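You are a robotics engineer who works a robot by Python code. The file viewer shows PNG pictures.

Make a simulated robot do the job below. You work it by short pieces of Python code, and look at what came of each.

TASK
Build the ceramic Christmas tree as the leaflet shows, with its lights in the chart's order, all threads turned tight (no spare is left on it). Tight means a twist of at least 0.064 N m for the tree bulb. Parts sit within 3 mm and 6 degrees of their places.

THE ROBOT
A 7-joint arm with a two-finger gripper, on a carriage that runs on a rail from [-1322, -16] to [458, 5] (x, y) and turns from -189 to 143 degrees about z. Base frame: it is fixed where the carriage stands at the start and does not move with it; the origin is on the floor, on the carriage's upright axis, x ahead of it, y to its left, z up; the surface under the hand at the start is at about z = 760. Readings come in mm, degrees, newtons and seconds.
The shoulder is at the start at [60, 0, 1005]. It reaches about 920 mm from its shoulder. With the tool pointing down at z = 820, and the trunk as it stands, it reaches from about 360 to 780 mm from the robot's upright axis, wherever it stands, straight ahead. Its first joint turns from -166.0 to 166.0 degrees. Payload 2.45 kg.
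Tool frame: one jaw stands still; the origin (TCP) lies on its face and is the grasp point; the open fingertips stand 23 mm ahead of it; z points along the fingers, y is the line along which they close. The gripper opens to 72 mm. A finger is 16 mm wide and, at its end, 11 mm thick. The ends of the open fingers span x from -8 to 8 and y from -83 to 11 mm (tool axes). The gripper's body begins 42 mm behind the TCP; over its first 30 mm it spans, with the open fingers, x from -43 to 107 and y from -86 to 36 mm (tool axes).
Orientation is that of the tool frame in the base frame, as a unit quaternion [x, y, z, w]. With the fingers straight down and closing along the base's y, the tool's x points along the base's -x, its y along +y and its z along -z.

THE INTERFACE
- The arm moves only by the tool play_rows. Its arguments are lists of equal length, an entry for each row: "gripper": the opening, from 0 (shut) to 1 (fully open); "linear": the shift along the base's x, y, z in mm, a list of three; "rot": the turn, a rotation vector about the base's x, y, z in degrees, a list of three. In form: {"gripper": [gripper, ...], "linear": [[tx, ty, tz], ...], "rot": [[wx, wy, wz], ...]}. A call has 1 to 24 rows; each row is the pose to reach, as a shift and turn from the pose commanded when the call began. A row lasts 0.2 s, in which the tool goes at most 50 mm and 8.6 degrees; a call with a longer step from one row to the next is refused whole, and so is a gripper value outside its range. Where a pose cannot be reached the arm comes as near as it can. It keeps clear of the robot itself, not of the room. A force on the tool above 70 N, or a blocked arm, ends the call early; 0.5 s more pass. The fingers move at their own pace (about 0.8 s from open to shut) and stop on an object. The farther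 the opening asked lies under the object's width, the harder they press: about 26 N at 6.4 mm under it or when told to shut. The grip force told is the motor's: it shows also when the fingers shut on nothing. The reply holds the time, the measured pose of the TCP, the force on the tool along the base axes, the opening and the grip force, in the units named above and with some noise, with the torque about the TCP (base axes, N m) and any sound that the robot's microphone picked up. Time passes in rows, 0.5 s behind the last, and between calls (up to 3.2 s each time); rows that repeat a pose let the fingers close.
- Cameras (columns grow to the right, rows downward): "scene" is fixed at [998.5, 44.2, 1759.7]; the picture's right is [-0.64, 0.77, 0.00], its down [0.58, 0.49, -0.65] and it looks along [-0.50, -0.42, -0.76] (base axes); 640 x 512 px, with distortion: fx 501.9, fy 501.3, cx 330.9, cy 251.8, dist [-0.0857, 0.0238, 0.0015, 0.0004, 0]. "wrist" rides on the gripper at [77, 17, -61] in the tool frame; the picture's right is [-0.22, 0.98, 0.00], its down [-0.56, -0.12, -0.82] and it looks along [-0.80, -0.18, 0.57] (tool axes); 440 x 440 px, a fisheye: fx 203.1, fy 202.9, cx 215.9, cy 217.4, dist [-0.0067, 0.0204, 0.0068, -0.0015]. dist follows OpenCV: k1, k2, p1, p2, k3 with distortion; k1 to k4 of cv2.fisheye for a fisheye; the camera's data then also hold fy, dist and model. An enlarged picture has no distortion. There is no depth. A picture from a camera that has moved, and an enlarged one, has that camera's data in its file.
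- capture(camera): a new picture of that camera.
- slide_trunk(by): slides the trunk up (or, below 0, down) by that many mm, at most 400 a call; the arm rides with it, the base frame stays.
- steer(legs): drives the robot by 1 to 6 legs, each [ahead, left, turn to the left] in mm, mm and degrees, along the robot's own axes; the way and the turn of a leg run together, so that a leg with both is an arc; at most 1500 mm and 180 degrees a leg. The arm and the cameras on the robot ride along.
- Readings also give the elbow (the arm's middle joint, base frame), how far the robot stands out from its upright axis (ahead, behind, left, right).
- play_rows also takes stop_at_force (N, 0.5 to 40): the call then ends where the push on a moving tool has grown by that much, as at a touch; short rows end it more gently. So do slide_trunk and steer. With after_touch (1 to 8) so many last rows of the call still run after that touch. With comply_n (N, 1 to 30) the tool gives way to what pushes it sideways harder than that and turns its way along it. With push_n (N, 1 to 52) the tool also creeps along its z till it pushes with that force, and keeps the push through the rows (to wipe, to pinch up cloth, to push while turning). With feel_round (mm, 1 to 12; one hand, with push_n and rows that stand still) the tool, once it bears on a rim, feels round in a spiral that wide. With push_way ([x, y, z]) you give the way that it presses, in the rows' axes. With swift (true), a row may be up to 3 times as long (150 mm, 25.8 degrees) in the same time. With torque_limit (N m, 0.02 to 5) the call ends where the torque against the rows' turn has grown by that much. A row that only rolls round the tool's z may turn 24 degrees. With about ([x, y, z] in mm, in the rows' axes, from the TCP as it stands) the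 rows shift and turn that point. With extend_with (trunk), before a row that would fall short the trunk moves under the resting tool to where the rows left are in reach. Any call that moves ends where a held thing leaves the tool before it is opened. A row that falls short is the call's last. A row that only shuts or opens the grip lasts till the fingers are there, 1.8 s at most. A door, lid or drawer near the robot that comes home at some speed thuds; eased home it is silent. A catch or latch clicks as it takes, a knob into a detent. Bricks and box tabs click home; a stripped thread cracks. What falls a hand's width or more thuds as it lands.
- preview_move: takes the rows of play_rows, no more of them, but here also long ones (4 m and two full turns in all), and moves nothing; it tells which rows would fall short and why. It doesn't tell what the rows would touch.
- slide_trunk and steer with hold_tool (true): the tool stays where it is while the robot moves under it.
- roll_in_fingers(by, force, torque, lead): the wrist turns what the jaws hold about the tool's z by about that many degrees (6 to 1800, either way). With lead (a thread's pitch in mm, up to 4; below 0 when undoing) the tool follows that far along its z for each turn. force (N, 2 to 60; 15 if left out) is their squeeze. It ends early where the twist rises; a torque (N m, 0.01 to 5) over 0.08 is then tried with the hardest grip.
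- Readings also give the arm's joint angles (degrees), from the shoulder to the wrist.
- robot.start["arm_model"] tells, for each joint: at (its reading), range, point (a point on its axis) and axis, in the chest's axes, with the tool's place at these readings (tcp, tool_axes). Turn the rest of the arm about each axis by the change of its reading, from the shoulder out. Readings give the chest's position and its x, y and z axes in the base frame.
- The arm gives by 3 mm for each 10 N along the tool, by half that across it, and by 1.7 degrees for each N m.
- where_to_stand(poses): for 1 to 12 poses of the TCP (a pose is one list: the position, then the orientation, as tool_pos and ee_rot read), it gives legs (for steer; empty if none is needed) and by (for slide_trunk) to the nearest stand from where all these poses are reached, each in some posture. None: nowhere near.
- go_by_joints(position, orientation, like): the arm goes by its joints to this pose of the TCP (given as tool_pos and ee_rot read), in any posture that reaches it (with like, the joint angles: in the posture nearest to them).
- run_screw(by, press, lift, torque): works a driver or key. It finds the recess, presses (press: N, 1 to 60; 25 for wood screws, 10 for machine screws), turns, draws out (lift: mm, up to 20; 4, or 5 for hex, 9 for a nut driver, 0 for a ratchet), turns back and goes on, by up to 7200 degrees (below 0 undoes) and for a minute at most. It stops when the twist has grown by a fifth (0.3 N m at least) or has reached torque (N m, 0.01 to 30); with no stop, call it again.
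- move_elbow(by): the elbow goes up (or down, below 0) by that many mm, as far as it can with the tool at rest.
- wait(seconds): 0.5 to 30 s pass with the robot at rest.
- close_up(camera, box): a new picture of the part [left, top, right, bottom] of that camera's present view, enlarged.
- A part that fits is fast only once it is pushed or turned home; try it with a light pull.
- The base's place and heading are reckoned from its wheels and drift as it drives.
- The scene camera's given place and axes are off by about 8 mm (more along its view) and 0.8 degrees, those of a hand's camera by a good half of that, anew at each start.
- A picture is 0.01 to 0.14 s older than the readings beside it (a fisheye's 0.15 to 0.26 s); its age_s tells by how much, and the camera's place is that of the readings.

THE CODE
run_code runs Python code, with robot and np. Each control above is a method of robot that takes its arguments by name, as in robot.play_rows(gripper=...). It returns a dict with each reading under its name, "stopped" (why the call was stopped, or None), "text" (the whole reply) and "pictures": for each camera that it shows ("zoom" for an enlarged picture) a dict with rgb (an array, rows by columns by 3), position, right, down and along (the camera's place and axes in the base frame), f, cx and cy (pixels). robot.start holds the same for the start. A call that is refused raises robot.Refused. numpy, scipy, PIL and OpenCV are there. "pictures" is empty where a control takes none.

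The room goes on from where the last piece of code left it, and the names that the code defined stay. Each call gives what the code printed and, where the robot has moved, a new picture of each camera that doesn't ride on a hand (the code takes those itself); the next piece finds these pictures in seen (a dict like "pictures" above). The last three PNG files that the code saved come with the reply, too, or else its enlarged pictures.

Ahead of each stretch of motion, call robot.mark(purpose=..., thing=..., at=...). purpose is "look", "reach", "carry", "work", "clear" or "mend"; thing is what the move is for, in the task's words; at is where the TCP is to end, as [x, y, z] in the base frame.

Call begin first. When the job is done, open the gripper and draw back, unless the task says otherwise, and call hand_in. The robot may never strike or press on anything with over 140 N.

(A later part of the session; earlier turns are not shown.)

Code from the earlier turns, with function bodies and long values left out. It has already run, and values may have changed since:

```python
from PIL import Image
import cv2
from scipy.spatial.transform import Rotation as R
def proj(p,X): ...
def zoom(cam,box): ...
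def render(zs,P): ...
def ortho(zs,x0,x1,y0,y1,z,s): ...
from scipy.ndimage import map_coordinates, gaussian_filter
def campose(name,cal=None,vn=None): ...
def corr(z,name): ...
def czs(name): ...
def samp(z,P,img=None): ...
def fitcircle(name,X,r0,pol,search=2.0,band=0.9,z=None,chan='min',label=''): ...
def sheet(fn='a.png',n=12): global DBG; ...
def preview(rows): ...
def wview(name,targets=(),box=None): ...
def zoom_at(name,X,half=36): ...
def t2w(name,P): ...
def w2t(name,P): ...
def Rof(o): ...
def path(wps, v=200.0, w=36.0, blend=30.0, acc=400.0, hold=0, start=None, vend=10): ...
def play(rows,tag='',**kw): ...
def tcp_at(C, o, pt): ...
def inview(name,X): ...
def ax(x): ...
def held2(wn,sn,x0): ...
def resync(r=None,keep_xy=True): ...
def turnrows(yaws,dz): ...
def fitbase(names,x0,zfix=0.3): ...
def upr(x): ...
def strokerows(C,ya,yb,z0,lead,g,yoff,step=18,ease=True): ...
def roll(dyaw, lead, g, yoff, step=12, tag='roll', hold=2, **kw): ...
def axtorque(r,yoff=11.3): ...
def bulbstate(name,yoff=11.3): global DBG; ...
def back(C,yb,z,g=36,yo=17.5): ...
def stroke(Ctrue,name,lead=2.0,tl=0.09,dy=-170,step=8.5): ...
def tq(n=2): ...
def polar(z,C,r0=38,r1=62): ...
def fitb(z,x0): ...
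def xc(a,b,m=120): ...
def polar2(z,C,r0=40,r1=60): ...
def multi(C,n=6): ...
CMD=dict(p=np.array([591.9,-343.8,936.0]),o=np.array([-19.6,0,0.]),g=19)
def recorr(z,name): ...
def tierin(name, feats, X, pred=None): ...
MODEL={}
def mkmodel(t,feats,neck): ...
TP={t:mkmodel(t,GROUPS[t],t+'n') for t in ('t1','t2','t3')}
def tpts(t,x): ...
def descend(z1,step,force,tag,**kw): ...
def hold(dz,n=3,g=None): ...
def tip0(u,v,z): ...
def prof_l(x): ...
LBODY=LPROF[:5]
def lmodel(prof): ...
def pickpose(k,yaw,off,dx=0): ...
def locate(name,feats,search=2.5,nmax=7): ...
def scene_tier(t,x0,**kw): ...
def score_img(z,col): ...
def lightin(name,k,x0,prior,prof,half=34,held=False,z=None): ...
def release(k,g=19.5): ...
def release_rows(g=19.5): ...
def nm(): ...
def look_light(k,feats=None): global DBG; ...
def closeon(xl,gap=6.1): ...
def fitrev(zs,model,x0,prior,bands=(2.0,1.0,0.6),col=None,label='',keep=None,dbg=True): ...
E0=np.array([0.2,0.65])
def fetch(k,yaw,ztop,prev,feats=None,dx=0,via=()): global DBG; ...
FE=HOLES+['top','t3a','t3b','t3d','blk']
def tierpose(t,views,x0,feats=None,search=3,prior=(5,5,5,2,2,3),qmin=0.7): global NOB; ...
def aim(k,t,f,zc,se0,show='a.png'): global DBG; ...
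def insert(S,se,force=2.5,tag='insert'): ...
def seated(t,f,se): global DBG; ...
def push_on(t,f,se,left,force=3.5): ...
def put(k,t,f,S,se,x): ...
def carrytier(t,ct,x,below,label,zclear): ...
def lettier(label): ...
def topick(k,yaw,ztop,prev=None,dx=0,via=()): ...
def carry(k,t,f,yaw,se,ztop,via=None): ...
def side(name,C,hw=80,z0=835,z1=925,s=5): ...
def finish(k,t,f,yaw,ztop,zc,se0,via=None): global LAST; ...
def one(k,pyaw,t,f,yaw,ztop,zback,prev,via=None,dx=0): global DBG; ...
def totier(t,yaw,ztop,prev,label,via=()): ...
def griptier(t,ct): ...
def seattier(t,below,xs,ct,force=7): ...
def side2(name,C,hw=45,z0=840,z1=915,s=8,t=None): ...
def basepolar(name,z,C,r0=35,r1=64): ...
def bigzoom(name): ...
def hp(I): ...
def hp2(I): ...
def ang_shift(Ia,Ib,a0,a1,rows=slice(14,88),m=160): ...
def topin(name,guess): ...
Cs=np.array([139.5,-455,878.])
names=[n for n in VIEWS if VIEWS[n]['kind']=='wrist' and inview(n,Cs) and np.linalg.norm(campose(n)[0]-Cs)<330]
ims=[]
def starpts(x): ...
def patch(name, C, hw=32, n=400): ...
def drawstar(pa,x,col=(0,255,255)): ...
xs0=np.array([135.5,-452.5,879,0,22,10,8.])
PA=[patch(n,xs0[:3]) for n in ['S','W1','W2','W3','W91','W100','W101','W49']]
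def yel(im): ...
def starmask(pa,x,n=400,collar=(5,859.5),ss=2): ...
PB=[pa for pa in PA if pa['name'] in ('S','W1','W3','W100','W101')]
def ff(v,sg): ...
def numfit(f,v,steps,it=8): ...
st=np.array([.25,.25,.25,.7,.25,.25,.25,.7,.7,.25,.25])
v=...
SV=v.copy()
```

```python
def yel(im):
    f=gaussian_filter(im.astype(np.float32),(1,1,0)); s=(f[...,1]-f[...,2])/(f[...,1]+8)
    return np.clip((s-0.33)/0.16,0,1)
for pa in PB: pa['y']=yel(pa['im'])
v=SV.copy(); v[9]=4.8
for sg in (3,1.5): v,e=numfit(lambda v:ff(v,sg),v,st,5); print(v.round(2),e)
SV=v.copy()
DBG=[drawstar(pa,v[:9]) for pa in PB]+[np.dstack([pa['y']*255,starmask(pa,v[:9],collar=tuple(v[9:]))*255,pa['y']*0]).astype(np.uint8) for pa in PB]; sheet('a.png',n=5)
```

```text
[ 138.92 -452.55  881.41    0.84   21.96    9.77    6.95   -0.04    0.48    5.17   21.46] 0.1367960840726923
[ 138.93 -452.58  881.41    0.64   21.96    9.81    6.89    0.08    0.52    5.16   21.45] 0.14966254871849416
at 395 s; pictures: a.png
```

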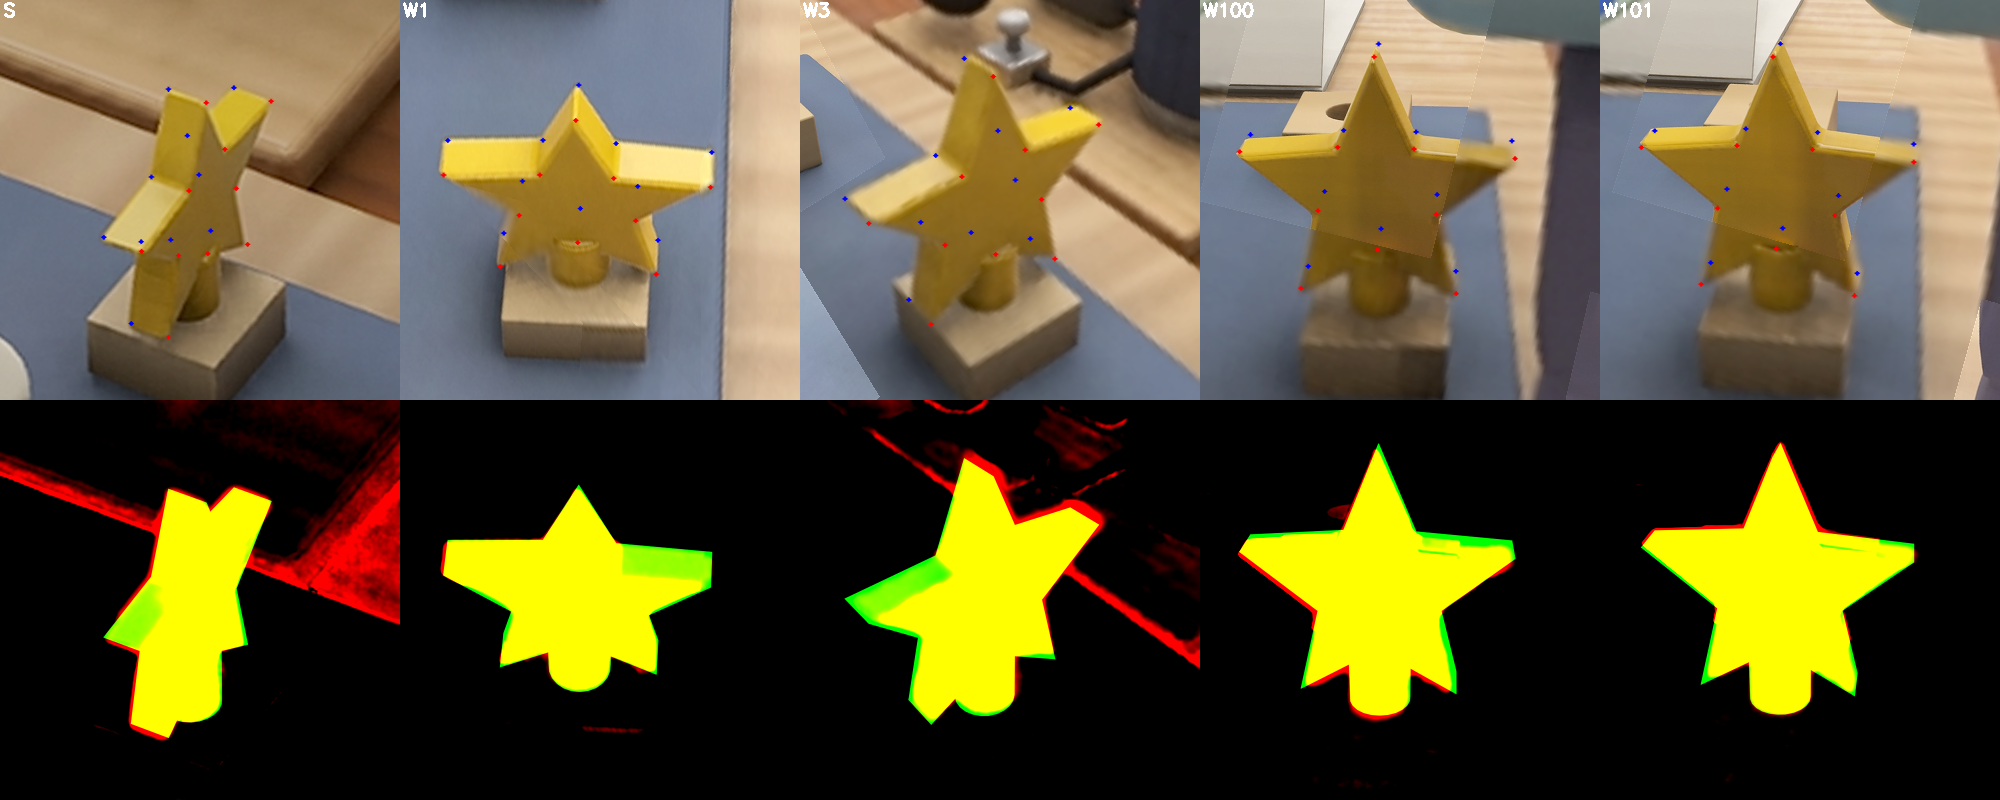

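```python
yaw=180.5; cs=SV[:3].copy()
P=CMD['p'].copy(); y0=CMD['o'][0]; o=CMD['o'].copy(); ty=Rof(o)[:,1]
T=tcp_at(cs,yaw,[0,-12.5,17.0])-np.r_[E0,0]; print(T)
rel=[np.r_[P,o,25],np.r_[P+ty*1.2,o,25],np.r_[P+ty*3.6+[0,0,2.5],o,25]]; Pr=rel[-1]
u=(T-P)[:2]; u/=np.linalg.norm(u)
wps=[(np.r_[Pr[:2],1116],y0,None,90),(np.r_[P[:2]+u*130,1112],y0+6,None),(T+[0,0,80],yaw,None),(T+[0,0,36],yaw,None,80),(T,yaw,None,55)]
rows=path(wps,blend=[12,50,30,5],hold=2,start=dict(p=Pr[:3],o=Pr[3:6],g=Pr[6]))
pv=preview(rows)['text']; print(rows[:,:4].round(0))
a=ortho(czs('W1'),-40,200,-560,-320,848,2.5)
p1=corr(VIEWS['W1']['pic'],'W1'); X,Y=np.meshgrid(np.arange(-40,200,.4),np.arange(-320,-560,-.4)); G=np.stack([X,Y,0*X+848],-1)
ims=[samp(corr(VIEWS[n]['pic'],n),G).astype(np.uint8).copy() for n in ('W1','S','W100')]
for im in ims: cv2.circle(im,(int((62+40)*2.5),int((435-320)*2.5)),75,(255,0,0),1)
Image.fromarray(np.hstack(ims)).save('a.png')
```

```text
[ 138.62289441 -440.73518068  898.40765816]
23 rows; every row is in reach
[[ 600. -322. 1095.  159.]
 [ 597. -323. 1113.  159.]
 [ 565. -332. 1115.  161.]
 [ 527. -342. 1114.  162.]
 [ 489. -353. 1111.  164.]
 [ 452. -362. 1102.  166.]
 [ 416. -371. 1089.  168.]
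 [ 380. -380. 1075.  169.]
 [ 344. -389. 1061.  171.]
 [ 309. -398. 1046.  173.]
 [ 273. -407. 1032.  174.]
 [ 237. -416. 1018.  176.]
 [ 201. -425. 1003.  178.]
 [ 167. -434.  990.  179.]
 [ 144. -439.  974.  180.]
 [ 139. -441.  955.  180.]
 [ 139. -441.  939.  180.]
 [ 139. -441.  927.  180.]
 [ 139. -441.  916.  180.]
 [ 139. -441.  905.  180.]
 [ 139. -441.  898.  180.]
 [ 139. -441.  898.  180.]
 [ 139. -441.  898.  180.]]
at 395 s; pictures: scene, a.png
```

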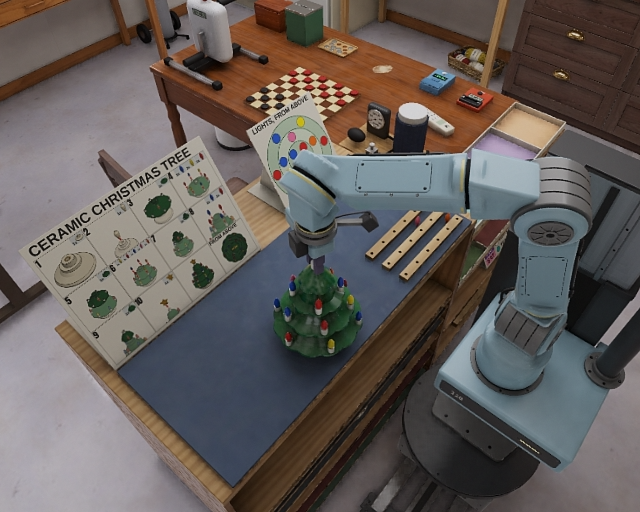

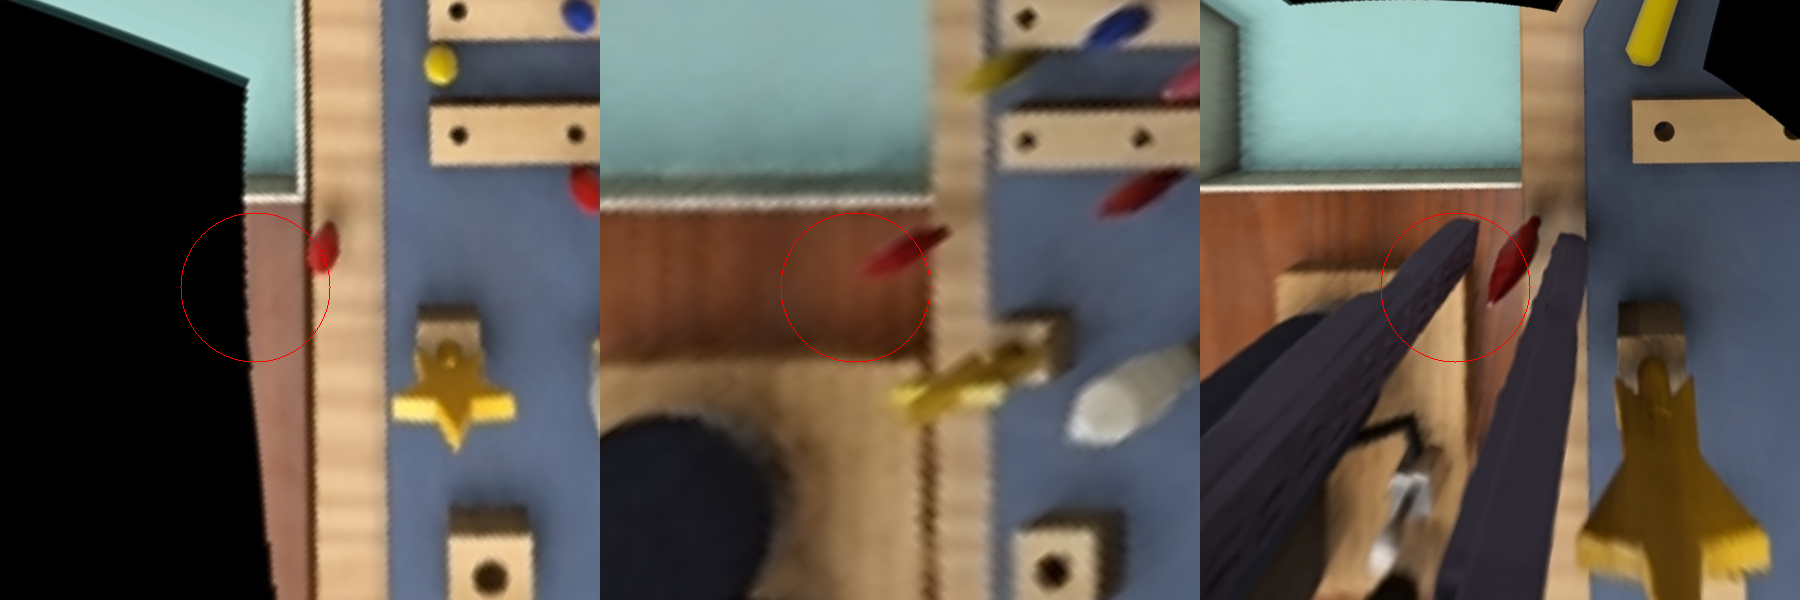

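```python
robot.mark(purpose='clear',thing='top piece',at=(P+ty*3.6+[0,0,25]).round(1).tolist())
r=play(rel,'let go'); assert not r['stopped']
robot.mark(purpose='reach',thing='star',at=tcp_at(cs,yaw,[0,-3.5,17]).round(1).tolist())
r=play(rows,'to star')
name=nm(); p=wview(name); locate(name,FE,nmax=6); DBG=[]
z=zoom_at(name,cs,62)
pa=patch(name,cs); pa['y']=yel(pa['im'])
VIEWS['S9']['zs']=[]; zs=zoom_at('S9',np.array([595,-332,1030]),45)
Image.fromarray(np.hstack([cv2.resize(p['rgb'],(512,512)),cv2.resize(drawstar(pa,SV[:9]),(512,512)),zs['rgb']])).save('a.png')
```

```text
[let go] t 396.0 pos [599.1, -321.4, 1082.4] o [158.68   0.3    0.29] F [0.2, 0.4, -0.7] M [0.01, 0.0, -0.02] w 25.4 0.1 q [  3  14 -59  95 -16  93 -70] 
     cmd [ 600.1 -322.4 1083.1] [159.   0.   0.] err [-1.   1.  -0.7]
[to star] t 400.6 pos [138.7, -440.3, 897.4] o [180.34   0.     0.34] F [-0.2, -0.8, 0.3] M [0.05, -0.01, 0.02] w 25.4 0.1 q [  82   32  -44  104   10   64 -156] 
     > mean force: [-0.05, -0.61, -0.32]
     cmd [ 138.6 -440.7  898.4] [180.5   0.    0. ] err [ 0.1  0.4 -1. ]
W112 camtool [ 138.2 -439.6  897.7] -179.65 read [ 138.7 -440.3  897.4] -179.66
locate W112 [ 0.86 -0.26  0.52  0.09 -0.03 -0.02] ['h20', 'h21', 'blk', 'h12', 'h24'] maxres 0.6 tcp [ 139.32 -440.22  898.08] err [ 0.7   0.51 -0.33]
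at 401 s; pictures: scene, a.png
```

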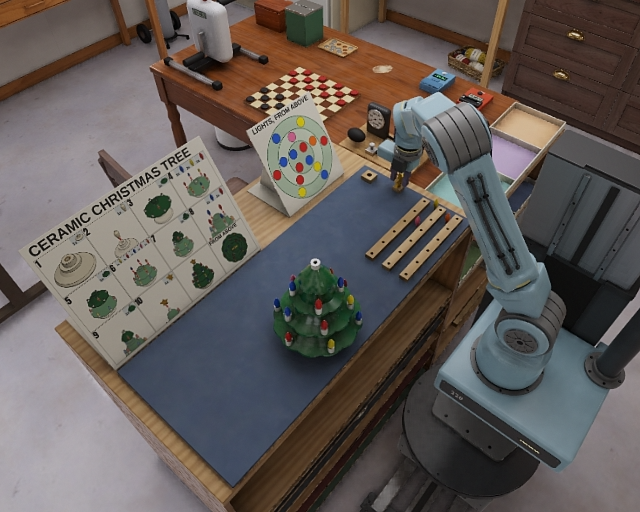

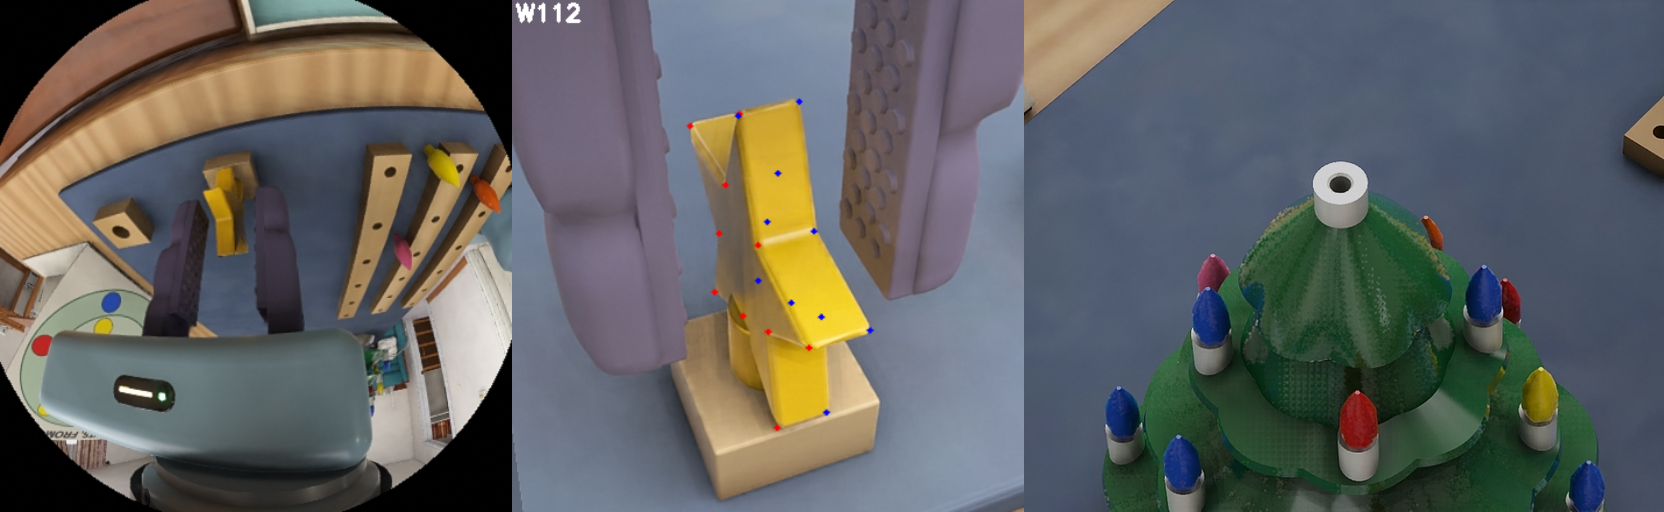

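```python
DBG=[]
mh=fitcircle('S9',np.array([595.3,-332.7,1068.2]),8.5,-1,search=3,chan='min',z=zs,label='top'); print('collar',mh['c'].round(2),mh['r'],mh['q']); HT=mh['c'].copy()
PB=[q for q in PA if q['name'] in ('S','W1','W101')]+[pa,pa]
def f2(u):
    v=SV.copy(); v[:4]=u[:4]; v[7:9]=u[4:6]; return ff(v,1.5)
u,e=numfit(f2,np.r_[SV[:4],SV[7:9]],np.array([.2,.2,.2,.6,.6,.6]),5); print(u.round(2),e)
SV[:4]=u[:4]; SV[7:9]=u[4:6]
cs0=w2t(name,SV[:3]); print('star in tool',cs0.round(2))
Rt=Rof(CMD['o']); d=Rt@np.array([cs0[0],cs0[1]+3.55,0]); P=CMD['p'].copy(); o=CMD['o'].copy()
r=play([np.r_[P+d*0.35,o,14],np.r_[P+d*0.8,o,14],np.r_[P+d,o,14]]+[np.r_[P+d,o,0.8]]*3,'grip star')
name=nm(); p=wview(name); locate(name,FE,nmax=6); DBG=[]
z=zoom_at(name,SV[:3],62); pa=patch(name,SV[:3]); print('star in tool by map',w2t(name,SV[:3]).round(2))
Image.fromarray(np.hstack([cv2.resize(p['rgb'],(600,600)),cv2.resize(drawstar(pa,SV[:9]),(600,600))])).save('a.png')
```

```text
collar [ 594.98 -332.51 1068.2 ] 8.511613176176276 1.0
[ 138.98 -452.92  881.36   -0.29    0.22    0.4 ] 0.14228147259101534
star in tool [  0.42 -12.61  16.78]
[grip star] t 402.4 pos [137.4, -449.5, 896.9] o [180.34   0.     0.34] F [0.2, -0.1, 0.5] M [-0.01, 0.0, -0.03] w 8.1 26.1 q [  83   33  -44  102   10   65 -156] 
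     > mean force: [-0.03, 0.09, -0.25]
     cmd [ 138.3 -449.8  898.4] [180.5   0.    0. ] err [-0.9  0.3 -1.5]
W113 camtool [ 137.1 -448.5  898.3] -179.62 read [ 137.4 -449.5  896.9] -179.66
locate W113 [ 1.04  0.01  0.34  0.03 -0.01 -0.03] ['h20', 'blk', 'h21', 'h12', 'h24'] maxres 0.4 tcp [ 138.31 -448.97  897.93] err [ 0.02  0.83 -0.47]
star in tool by map [-0.65 -3.9  16.58]
at 402 s; pictures: scene, a.png
```

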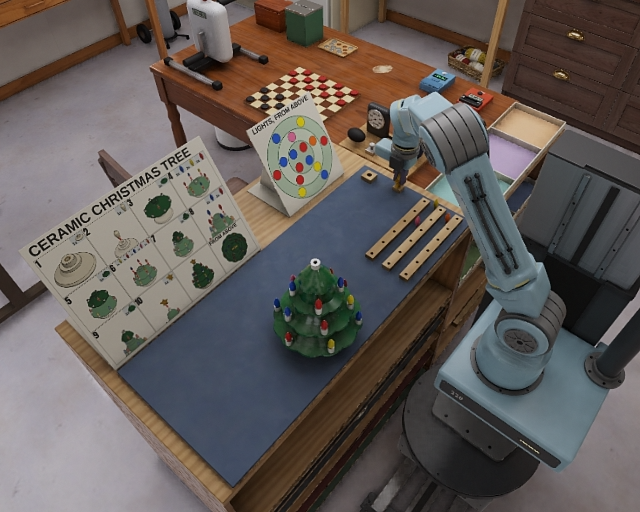

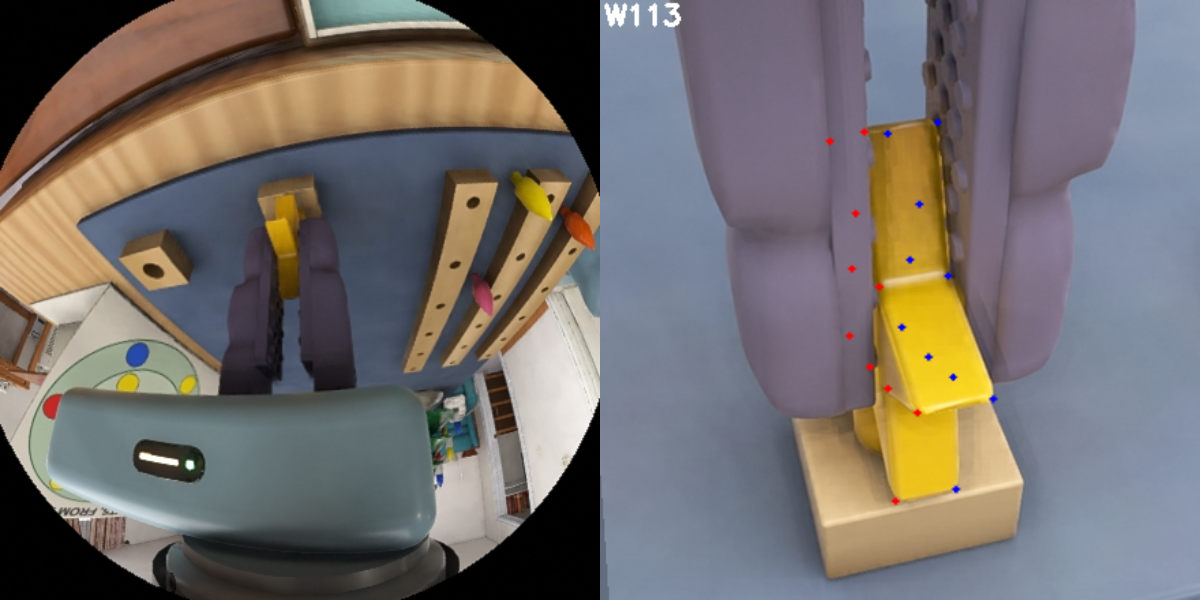

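```python
cst=w2t(name,SV[:3]); yaw=180.8
Th=tcp_at(HT+[0,0,6.5],yaw,cst+[0,0,21.4+10])-np.r_[E0,0]; P=CMD['p'].copy(); print(Th)
u=(Th-P)[:2]; u/=np.linalg.norm(u); zt=Th[2]+20
rows=path([(P+[0,0,22],None,None,50),(np.r_[P[:2]+u*14,975],None,None,140),(np.r_[P[:2]+u*330,zt],yaw,None,190),(np.r_[Th[:2],zt],yaw,None,160),(Th,yaw,None,50)],blend=[5,30,60,11],hold=2)
pv=preview(rows)['text']; assert 'every row' in pv
print(np.c_[rows[:,:3],np.linalg.norm(rows[:,:2]-Th[:2],axis=1)].round(0))
robot.mark(purpose='carry',thing='star',at=(Th-[0,0,16.5]).round(1).tolist())
r=play(rows,'carry star')
name=nm(); p=wview(name); DBG=[]
X=t2w(name,cst)[0]; z=zoom_at(name,X-[0,0,18],62); pa=patch(name,X-[0,0,18])
VIEWS['S9']['zs']=[]; zs=zoom_at('S9',HT+[0,0,12],24)
xs=SV[:9].copy(); xs[:3]=X; xs[3]=0
Image.fromarray(np.hstack([cv2.resize(p['rgb'],(512,512)),cv2.resize(drawstar(pa,xs),(512,512)),zs['rgb']])).save('a.png')
```

```text
[ 594.07703688 -329.27736135 1122.68274095]
23 rows; every row is in reach
[[ 138. -450.  907.  471.]
 [ 138. -450.  917.  471.]
 [ 142. -449.  935.  468.]
 [ 150. -447.  962.  459.]
 [ 171. -441.  985.  437.]
 [ 202. -433. 1003.  405.]
 [ 234. -425. 1020.  373.]
 [ 265. -416. 1037.  340.]
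 [ 297. -408. 1054.  308.]
 [ 328. -400. 1072.  275.]
 [ 359. -391. 1089.  243.]
 [ 391. -383. 1106.  210.]
 [ 422. -375. 1123.  178.]
 [ 454. -366. 1134.  145.]
 [ 485. -358. 1141.  112.]
 [ 516. -350. 1143.   81.]
 [ 546. -342. 1143.   50.]
 [ 573. -335. 1143.   21.]
 [ 592. -330. 1140.    2.]
 [ 594. -329. 1129.    0.]
 [ 594. -329. 1123.    0.]
 [ 594. -329. 1123.    0.]
 [ 594. -329. 1123.    0.]]
[carry star] t 407.1 pos [594.5, -328.2, 1121.1] o [180.92   0.     0.34] F [0.0, 0.5, 0.0] M [0.03, 0.01, 0.0] w 8.1 26.1 q [ 26   9 -31  89 -26 100 -88] 
     > mean force: [-0.71, -0.66, 0.07]
     cmd [ 594.1 -329.3 1122.7] [180.8   0.    0. ] err [ 0.4  1.1 -1.6]
W114 camtool [ 593.5 -326.9 1122.8] -179.25 read [ 594.5 -328.2 1121.1] -179.08
at 407 s; pictures: scene, a.png
```

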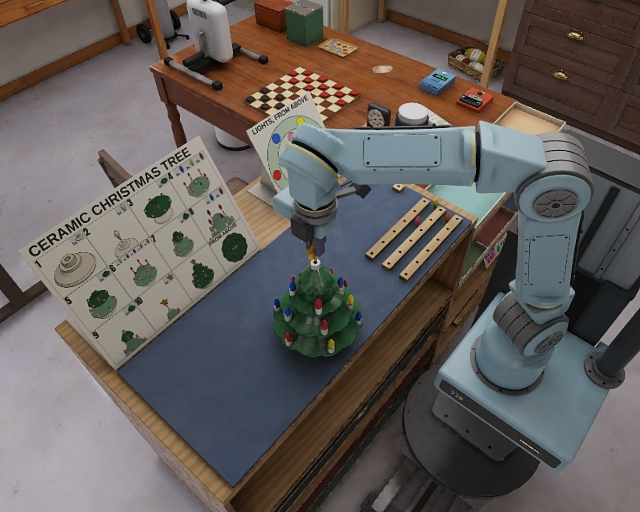

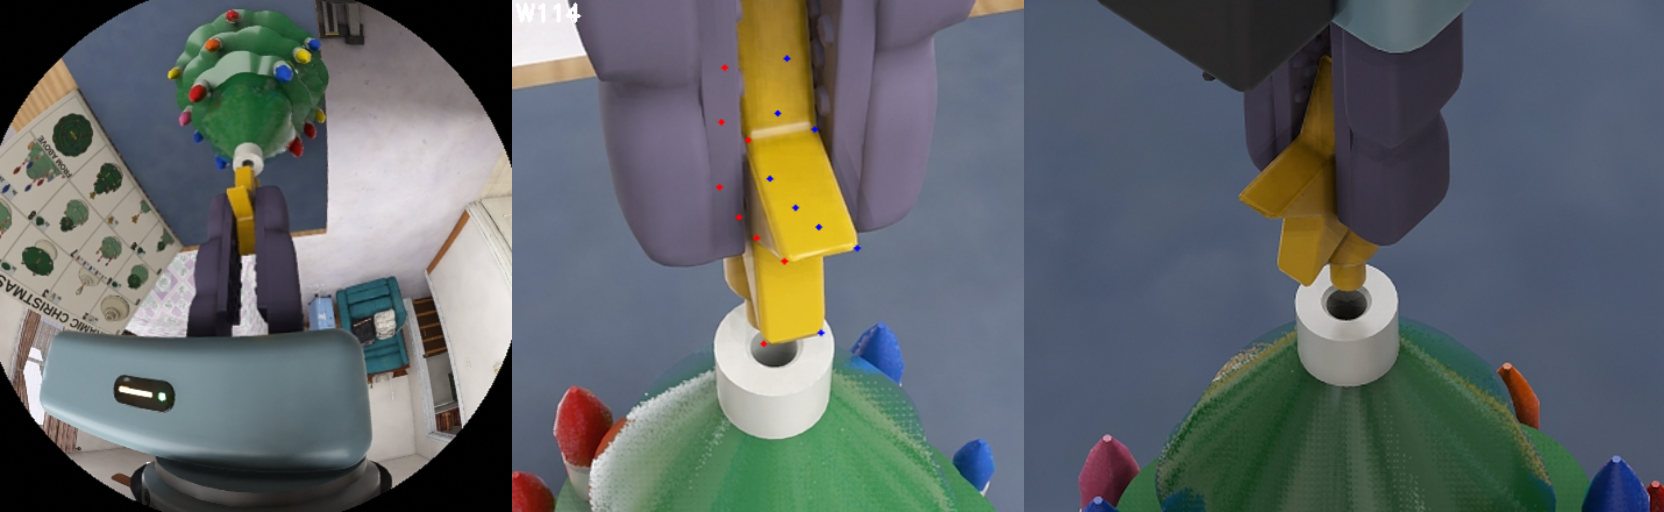

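```python
DBG=[]
zh=zoom_at(name,HT,30); mw=fitcircle(name,HT,8.5,-1,search=3,chan='min',z=zh,label='top'); print(mw['c'].round(2),round(mw['r'],3),round(mw['q'],2))
o_=campose(name)[0]; cw=o_+(mw['c']-o_)*8.51/mw['r']
print('hole in tool',w2t(name,mw['c']).round(2),'by radius',w2t(name,cw).round(2))
ms=fitcircle('S9',HT,8.5,-1,search=2,chan='min',z=zs,label='top'); print('scene hole',ms['c'].round(2),ms['r'],ms['q'])
ims=[cv2.resize(i,(450,450)) for i in DBG]; DBG=[]
# stem: the star's axis in tool frame is cst xy; fit stem in scene picture with true tool pose from hole
off=ms['c']-mw['c']; Xs=t2w(name,cst)[0]+off; print('star centre world',Xs.round(2),'vs hole',(Xs-ms['c']).round(2))
def mod(x): return np.array([x[0],x[1],x[2]]),np.array([0,0,1.]),[(0,2.22),(0.7,2.92),(8.5,2.92)]
def keep(uv):
    return uv[:,1]>proj(zs,Xs-[0,0,21.4+6.5])[0][1]
xx,md,n=fitrev([zs],mod,Xs-[0,0,21.4+9.3],[1,1,2],bands=(1.5,1,.6),col='yellow',keep=keep,label='stem'); print('stem end by scene',xx.round(2),md,n,'vs hole',(xx-ms['c']).round(2))
d=(HT-zs['position'])[:2]; d/=np.linalg.norm(d); lat=np.array([d[1],-d[0]]); print('lateral dir',lat.round(2),'stem-hole lateral',((xx-ms['c'])[:2]@lat).round(2),'pred',((Xs-ms['c'])[:2]@lat).round(2))
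ims.append(cv2.resize(DBG[0],(450,450))); DBG=[]
pb=patch(name,t2w(name,cst+[0,0,27])[0],hw=16,n=450); im=pb['im'].copy()
an=np.linspace(0,6.283,36)
for h,rr in ((21.4,5),(30.0,2.92),(30.7,2.22)):
    for q in pb['pr'](t2w(name,cst+np.c_[rr*np.cos(an),rr*np.sin(an),0*an+h])): cv2.circle(im,tuple((q*16).astype(int)),16,(255,0,0),-1,cv2.LINE_AA,4)
Image.fromarray(np.hstack(ims+[im])).save('a.png')
```

```text
[ 594.28 -332.28 1068.2 ] 8.472 0.57
hole in tool [-0.29 -4.42 53.76] by radius [-0.62 -4.5  54.25]
scene hole [ 595.16 -332.38 1068.2 ] 8.490347814397143 0.6805555555555556
star centre world [ 595.58 -331.64 1105.37] vs hole [ 0.41  0.74 37.17]
stem end by scene [ 595.41 -331.51 1074.6 ] 0.06528411427555197 45 vs hole [0.24 0.88 6.4 ]
lateral dir [-0.69  0.72] stem-hole lateral 0.47 pred 0.25
at 407 s; pictures: a.png
```

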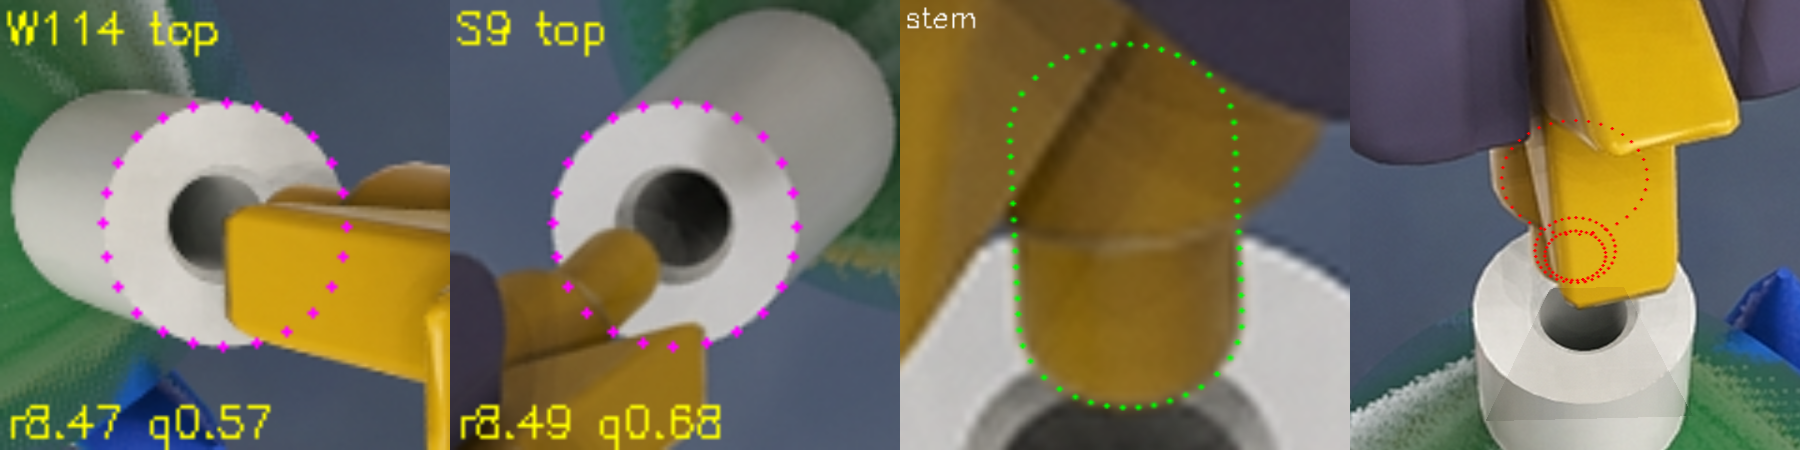

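```python
P=CMD['p'].copy(); P[:2]+=[-0.1,-0.8]; gap=6.4; zseat=P[2]-gap-9.3
zs_=[P[2]-0.3*gap,P[2]-0.7*gap,P[2]-gap-0.3,P[2]-gap-2.3,P[2]-gap-5,P[2]-gap-7.9,zseat-0.3,zseat-1.5,zseat-2.5,zseat-2.5]
r=play([np.r_[P[:2],z_,CMD['o'],CMD['g']] for z_ in zs_],'insert star',stop_at_force=6)
if r['stopped']: CMD['p'][2]=r['tool_pos'][2]-0.5
name=nm(); p=wview(name); DBG=[]
zh=zoom_at(name,HT,30); mw=fitcircle(name,HT,8.5,-1,search=3,chan='min',z=zh,label='top'); 
if mw: print(mw['c'].round(2),round(mw['r'],3),round(mw['q'],2),'hole in tool',w2t(name,mw['c']).round(2),'seated at',cst[2]+21.4)
VIEWS['S9']['zs']=[]; zs=zoom_at('S9',HT+[0,0,12],24)
z=zoom_at(name,HT+[0,0,10],50); pa=patch(name,HT+[0,0,8],hw=24,n=512)
Image.fromarray(np.hstack([pa['im'],zs['rgb']])).save('a.png'); DBG=[]
```

```text
[insert star] t 409.3 pos [592.4, -329.1, 1106.1] o [180.92  -0.11   0.46] F [1.2, -1.2, 4.2] M [-0.01, -0.05, 0.0] w 8.1 26.0 q [ 26   9 -31  92 -25  96 -87] 
     cmd [ 594.  -330.1 1104.5] [180.8   0.    0. ] err [-1.6  1.   1.6]
W115 camtool [ 593.2 -328.5 1106. ] -179.24 read [ 592.4 -329.1 1106.1] -179.08
[ 593.07 -332.35 1068.2 ] 8.598 0.22 hole in tool [-0.21 -3.22 37.88] seated at 37.982740948137476
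at 409 s; pictures: scene, a.png
```

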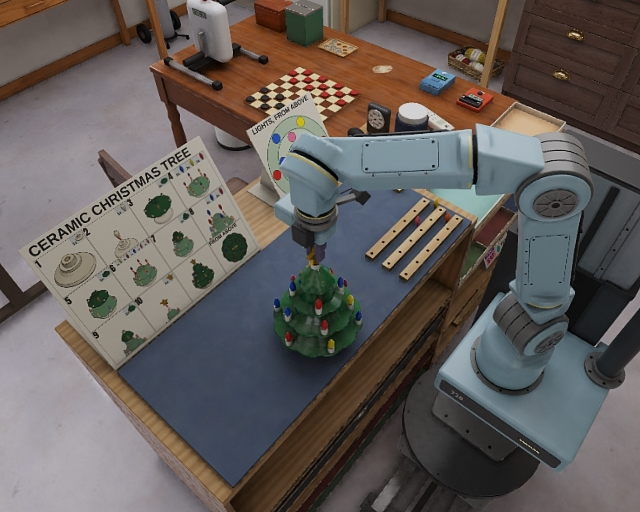

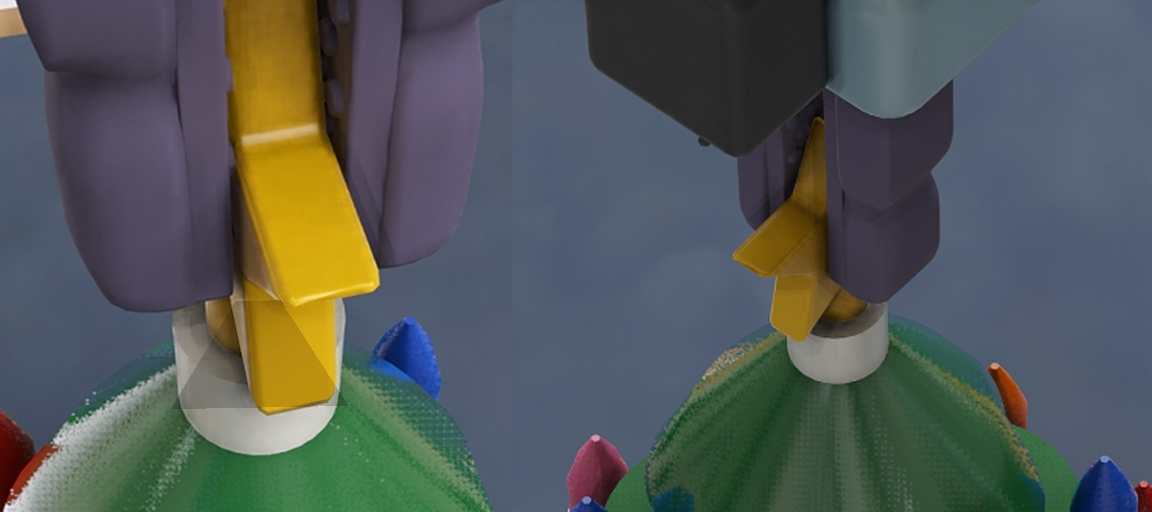

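```python
P=CMD['p'].copy(); P[2]+=1.2; o=CMD['o'].copy(); ty=Rof(o)[:,1]
rel=[np.r_[P,o,22],np.r_[P+ty*1.5,o,22],np.r_[P+ty*4.5+[0,0,2],o,22]]; Pr=rel[-1]
E=np.array([455.,-300,1175])
rows=path([(np.r_[Pr[:2],1168],None,None,90),(E,None,72.2,150)],blend=[14],hold=1,start=dict(p=Pr[:3],o=Pr[3:6],g=Pr[6]))
allr=np.vstack([rel,rows]); pv=preview(allr)['text']; assert 'every row' in pv; print(allr[:,[0,1,2,6]].round(0))
robot.mark(purpose='clear',thing='star',at=E.tolist())
r=play(allr,'draw back')
VIEWS['S9']['zs']=[]; z1=zoom_at('S9',np.array([595,-332,985]),68); z2=zoom_at('S9',HT+[0,0,5],28); z3=zoom_at('S9',np.array([200,-380,865]),70)
name=nm(); p=wview(name); z4=zoom_at(name,np.array([595,-332,975]),85)
Image.fromarray(np.vstack([np.hstack([z1['rgb'],z2['rgb']]),np.hstack([z3['rgb'],cv2.resize(z4['rgb'],(640,512))])])).save('a.png')
```

```text
14 rows; every row is in reach
[[ 594. -330. 1106.   22.]
 [ 594. -329. 1106.   22.]
 [ 594. -326. 1108.   22.]
 [ 594. -326. 1119.   22.]
 [ 594. -326. 1136.   22.]
 [ 594. -326. 1153.   22.]
 [ 583. -324. 1168.   22.]
 [ 555. -318. 1170.   72.]
 [ 527. -313. 1171.   72.]
 [ 499. -308. 1173.   72.]
 [ 476. -304. 1174.   72.]
 [ 461. -301. 1175.   72.]
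 [ 455. -300. 1175.   72.]
 [ 455. -300. 1175.   72.]]
[draw back] t 412.5 pos [453.9, -300.1, 1174.0] o [180.8    0.23   0.34] F [0.4, 0.2, 0.9] M [0.02, -0.01, 0.0] w 72.0 0.0 q [  29   -6  -34   94  -39  110 -100] 
     cmd [ 455. -300. 1175.] [180.8   0.    0. ] err [-1.1 -0.1 -1. ]
W116 camtool [ 453.8 -299.4 1174.9] -179.15 read [ 453.9 -300.1 1174. ] -179.2
at 413 s; pictures: scene, a.png
```

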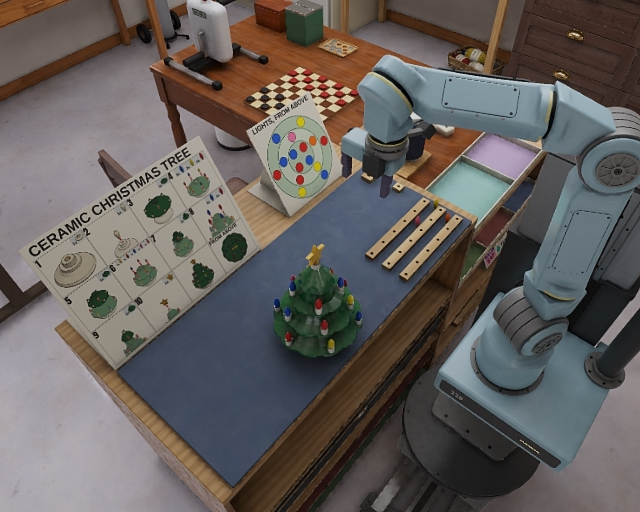

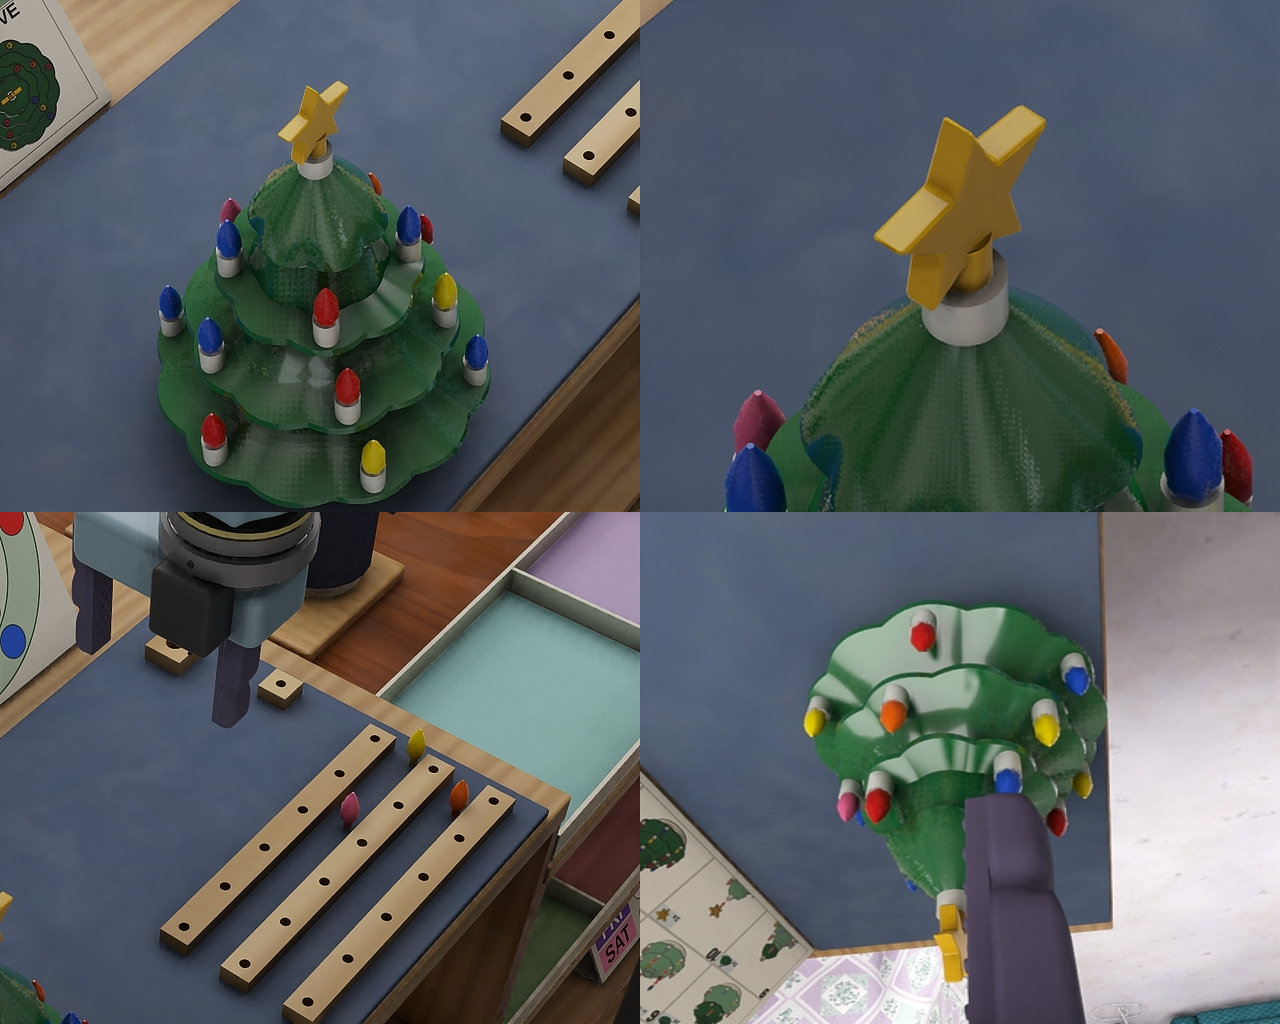

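```python
built={'t1a':'blue','t1b':'yellow','t1c':'red','t1d':'blue','t1e':'yellow','t1f':'red','t2a':'yellow','t2b':'red','t2e':'blue','t2d':'pink','t2c':'orange','t3a':'blue','t3b':'red','t3c':'blue','t3d':'red'}
vis={'S9':['t1a','t1b','t1c','t1d','t2a','t2b','t2e','t3a','t3b','t3c'],name:['t1e','t1f','t2c','t2d','t3d','t1a','t2a']}
DBG=[]
for vn,fs in vis.items():
    for f in fs:
        S=tpts(f[:2],TP[f[:2]])[f]; z=zoom_at(vn,S+[0,0,12],42 if vn=='S9' else 30)
        def mod(x): return np.array([x[0],x[1],x[2]+24.0]),np.array([0,0,-1.]),LBODY
        try:
            x,md,n=fitrev([z],mod,S,[.4,.4,3] if vn=='S9' else [1.5,1.5,1],bands=(2.5,1.3,.8),col=built[f],label=vn+' '+f+' '+built[f]); print(vn,f,(x-S).round(1),round(md,2),n)
        except Exception as e: print(f,e)
sheet('a.png',n=6)
cS=HT+[0,0,21.4]; VIEWS['S9']['zs']=[]; zoom_at('S9',cS,42); pa=patch('S9',cS); pa['y']=yel(pa['im']); PB=[pa]
def f3(u):
    v=SV.copy(); v[:4]=u[:4]; v[7:9]=u[4:6]; return np.r_[ff(v,1.5),(u[:2]-HT[:2])*3]
u,e=numfit(f3,np.r_[cS,0,0,0],np.array([.2,.2,.2,.6,.6,.6]),6); print('star',(u-np.r_[cS,0,0,0]).round(1),e)
zc=zoom('scene',[243,95,353,215])
plan=np.full((512,512,3),235,np.uint8); cc={'red':(220,30,30),'blue':(30,70,220),'yellow':(235,210,0),'pink':(235,110,170),'orange':(245,130,20)}
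for t,r_ in (('t1',95),('t2',74),('t3',54)): cv2.circle(plan,(256,256),int(r_*2.6),(90,140,90),1)
for f,c_ in built.items():
    q=MODEL[f[:2]][f]; cv2.circle(plan,(int(256-q[0]*2.6),int(256+q[1]*2.6)),17,cc[c_],-1)
Image.fromarray(np.hstack([cv2.resize(zc['rgb'],(int(512*zc['rgb'].shape[1]/zc['rgb'].shape[0]),512)),plan])).save('b.png')
```

```text
S9 t1a [-0.3  0.3 -0.2] 0.09 90
S9 t1b [-0.3  0.3  1.7] 0.18 80
S9 t1c [-0.2  0.1  0.9] 0.11 107
S9 t1d [-0.2  0.   0.7] 0.16 80
S9 t2a [-0.1  0.1  0.9] 0.09 97
S9 t2b [-0.2  0.2  1.1] 0.11 106
S9 t2e [ 0.2 -0.2  0.9] 0.12 106
S9 t3a [-0.3  0.3 -0. ] 0.09 97
S9 t3b [-0.1  0.1  0.8] 0.11 100
S9 t3c [-0.3  0.2  0.7] 0.1 96
W116 t1e [-1.3 -1.4 -0.8] 0.09 95
W116 t1f [-1.4  0.1 -1. ] 0.13 86
W116 t2c [-1.4 -0.7 -0.7] 0.15 94
W116 t2d [-1.4 -0.6 -0.3] 0.1 100
W116 t3d [-1.3 -0.4 -0.9] 0.08 103
W116 t1a [-1.5  0.2 -0.5] 0.14 85
W116 t2a [-1.4 -0.7 -0.8] 0.14 78
star [-0.2  0.2  0.5  1.7 -0.  -0.9] 0.12176333489302424
at 413 s; pictures: a.png, b.png
```

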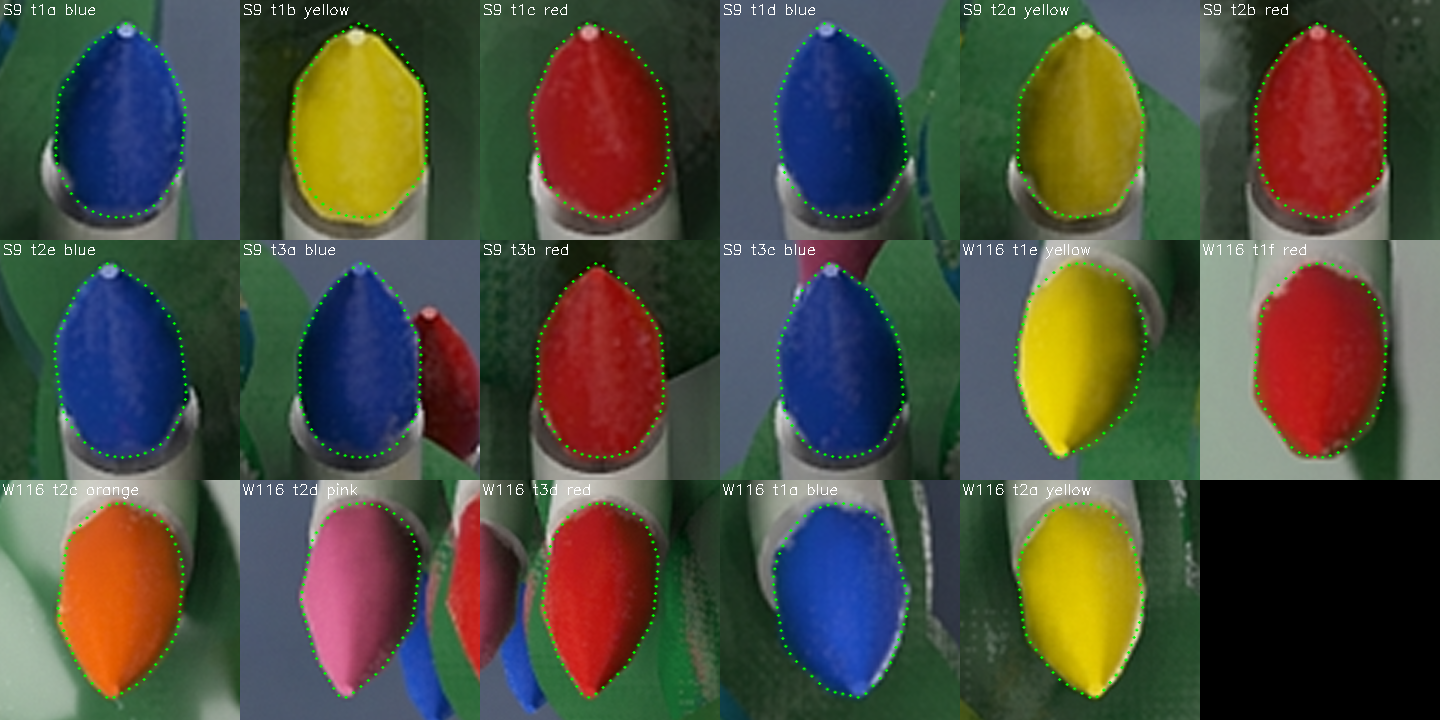

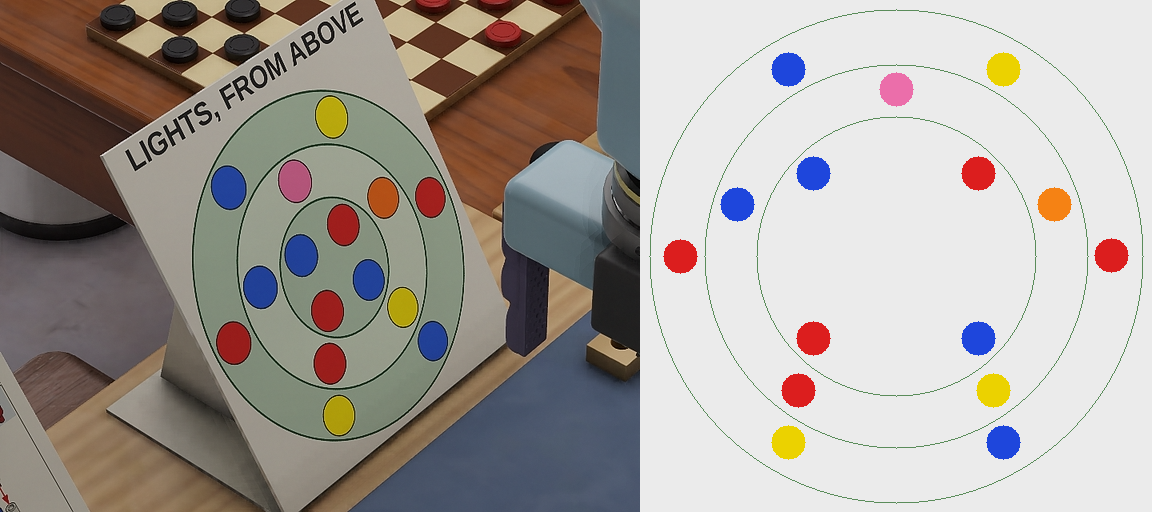

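Request:
hand_in()

```text
Handed in.
```

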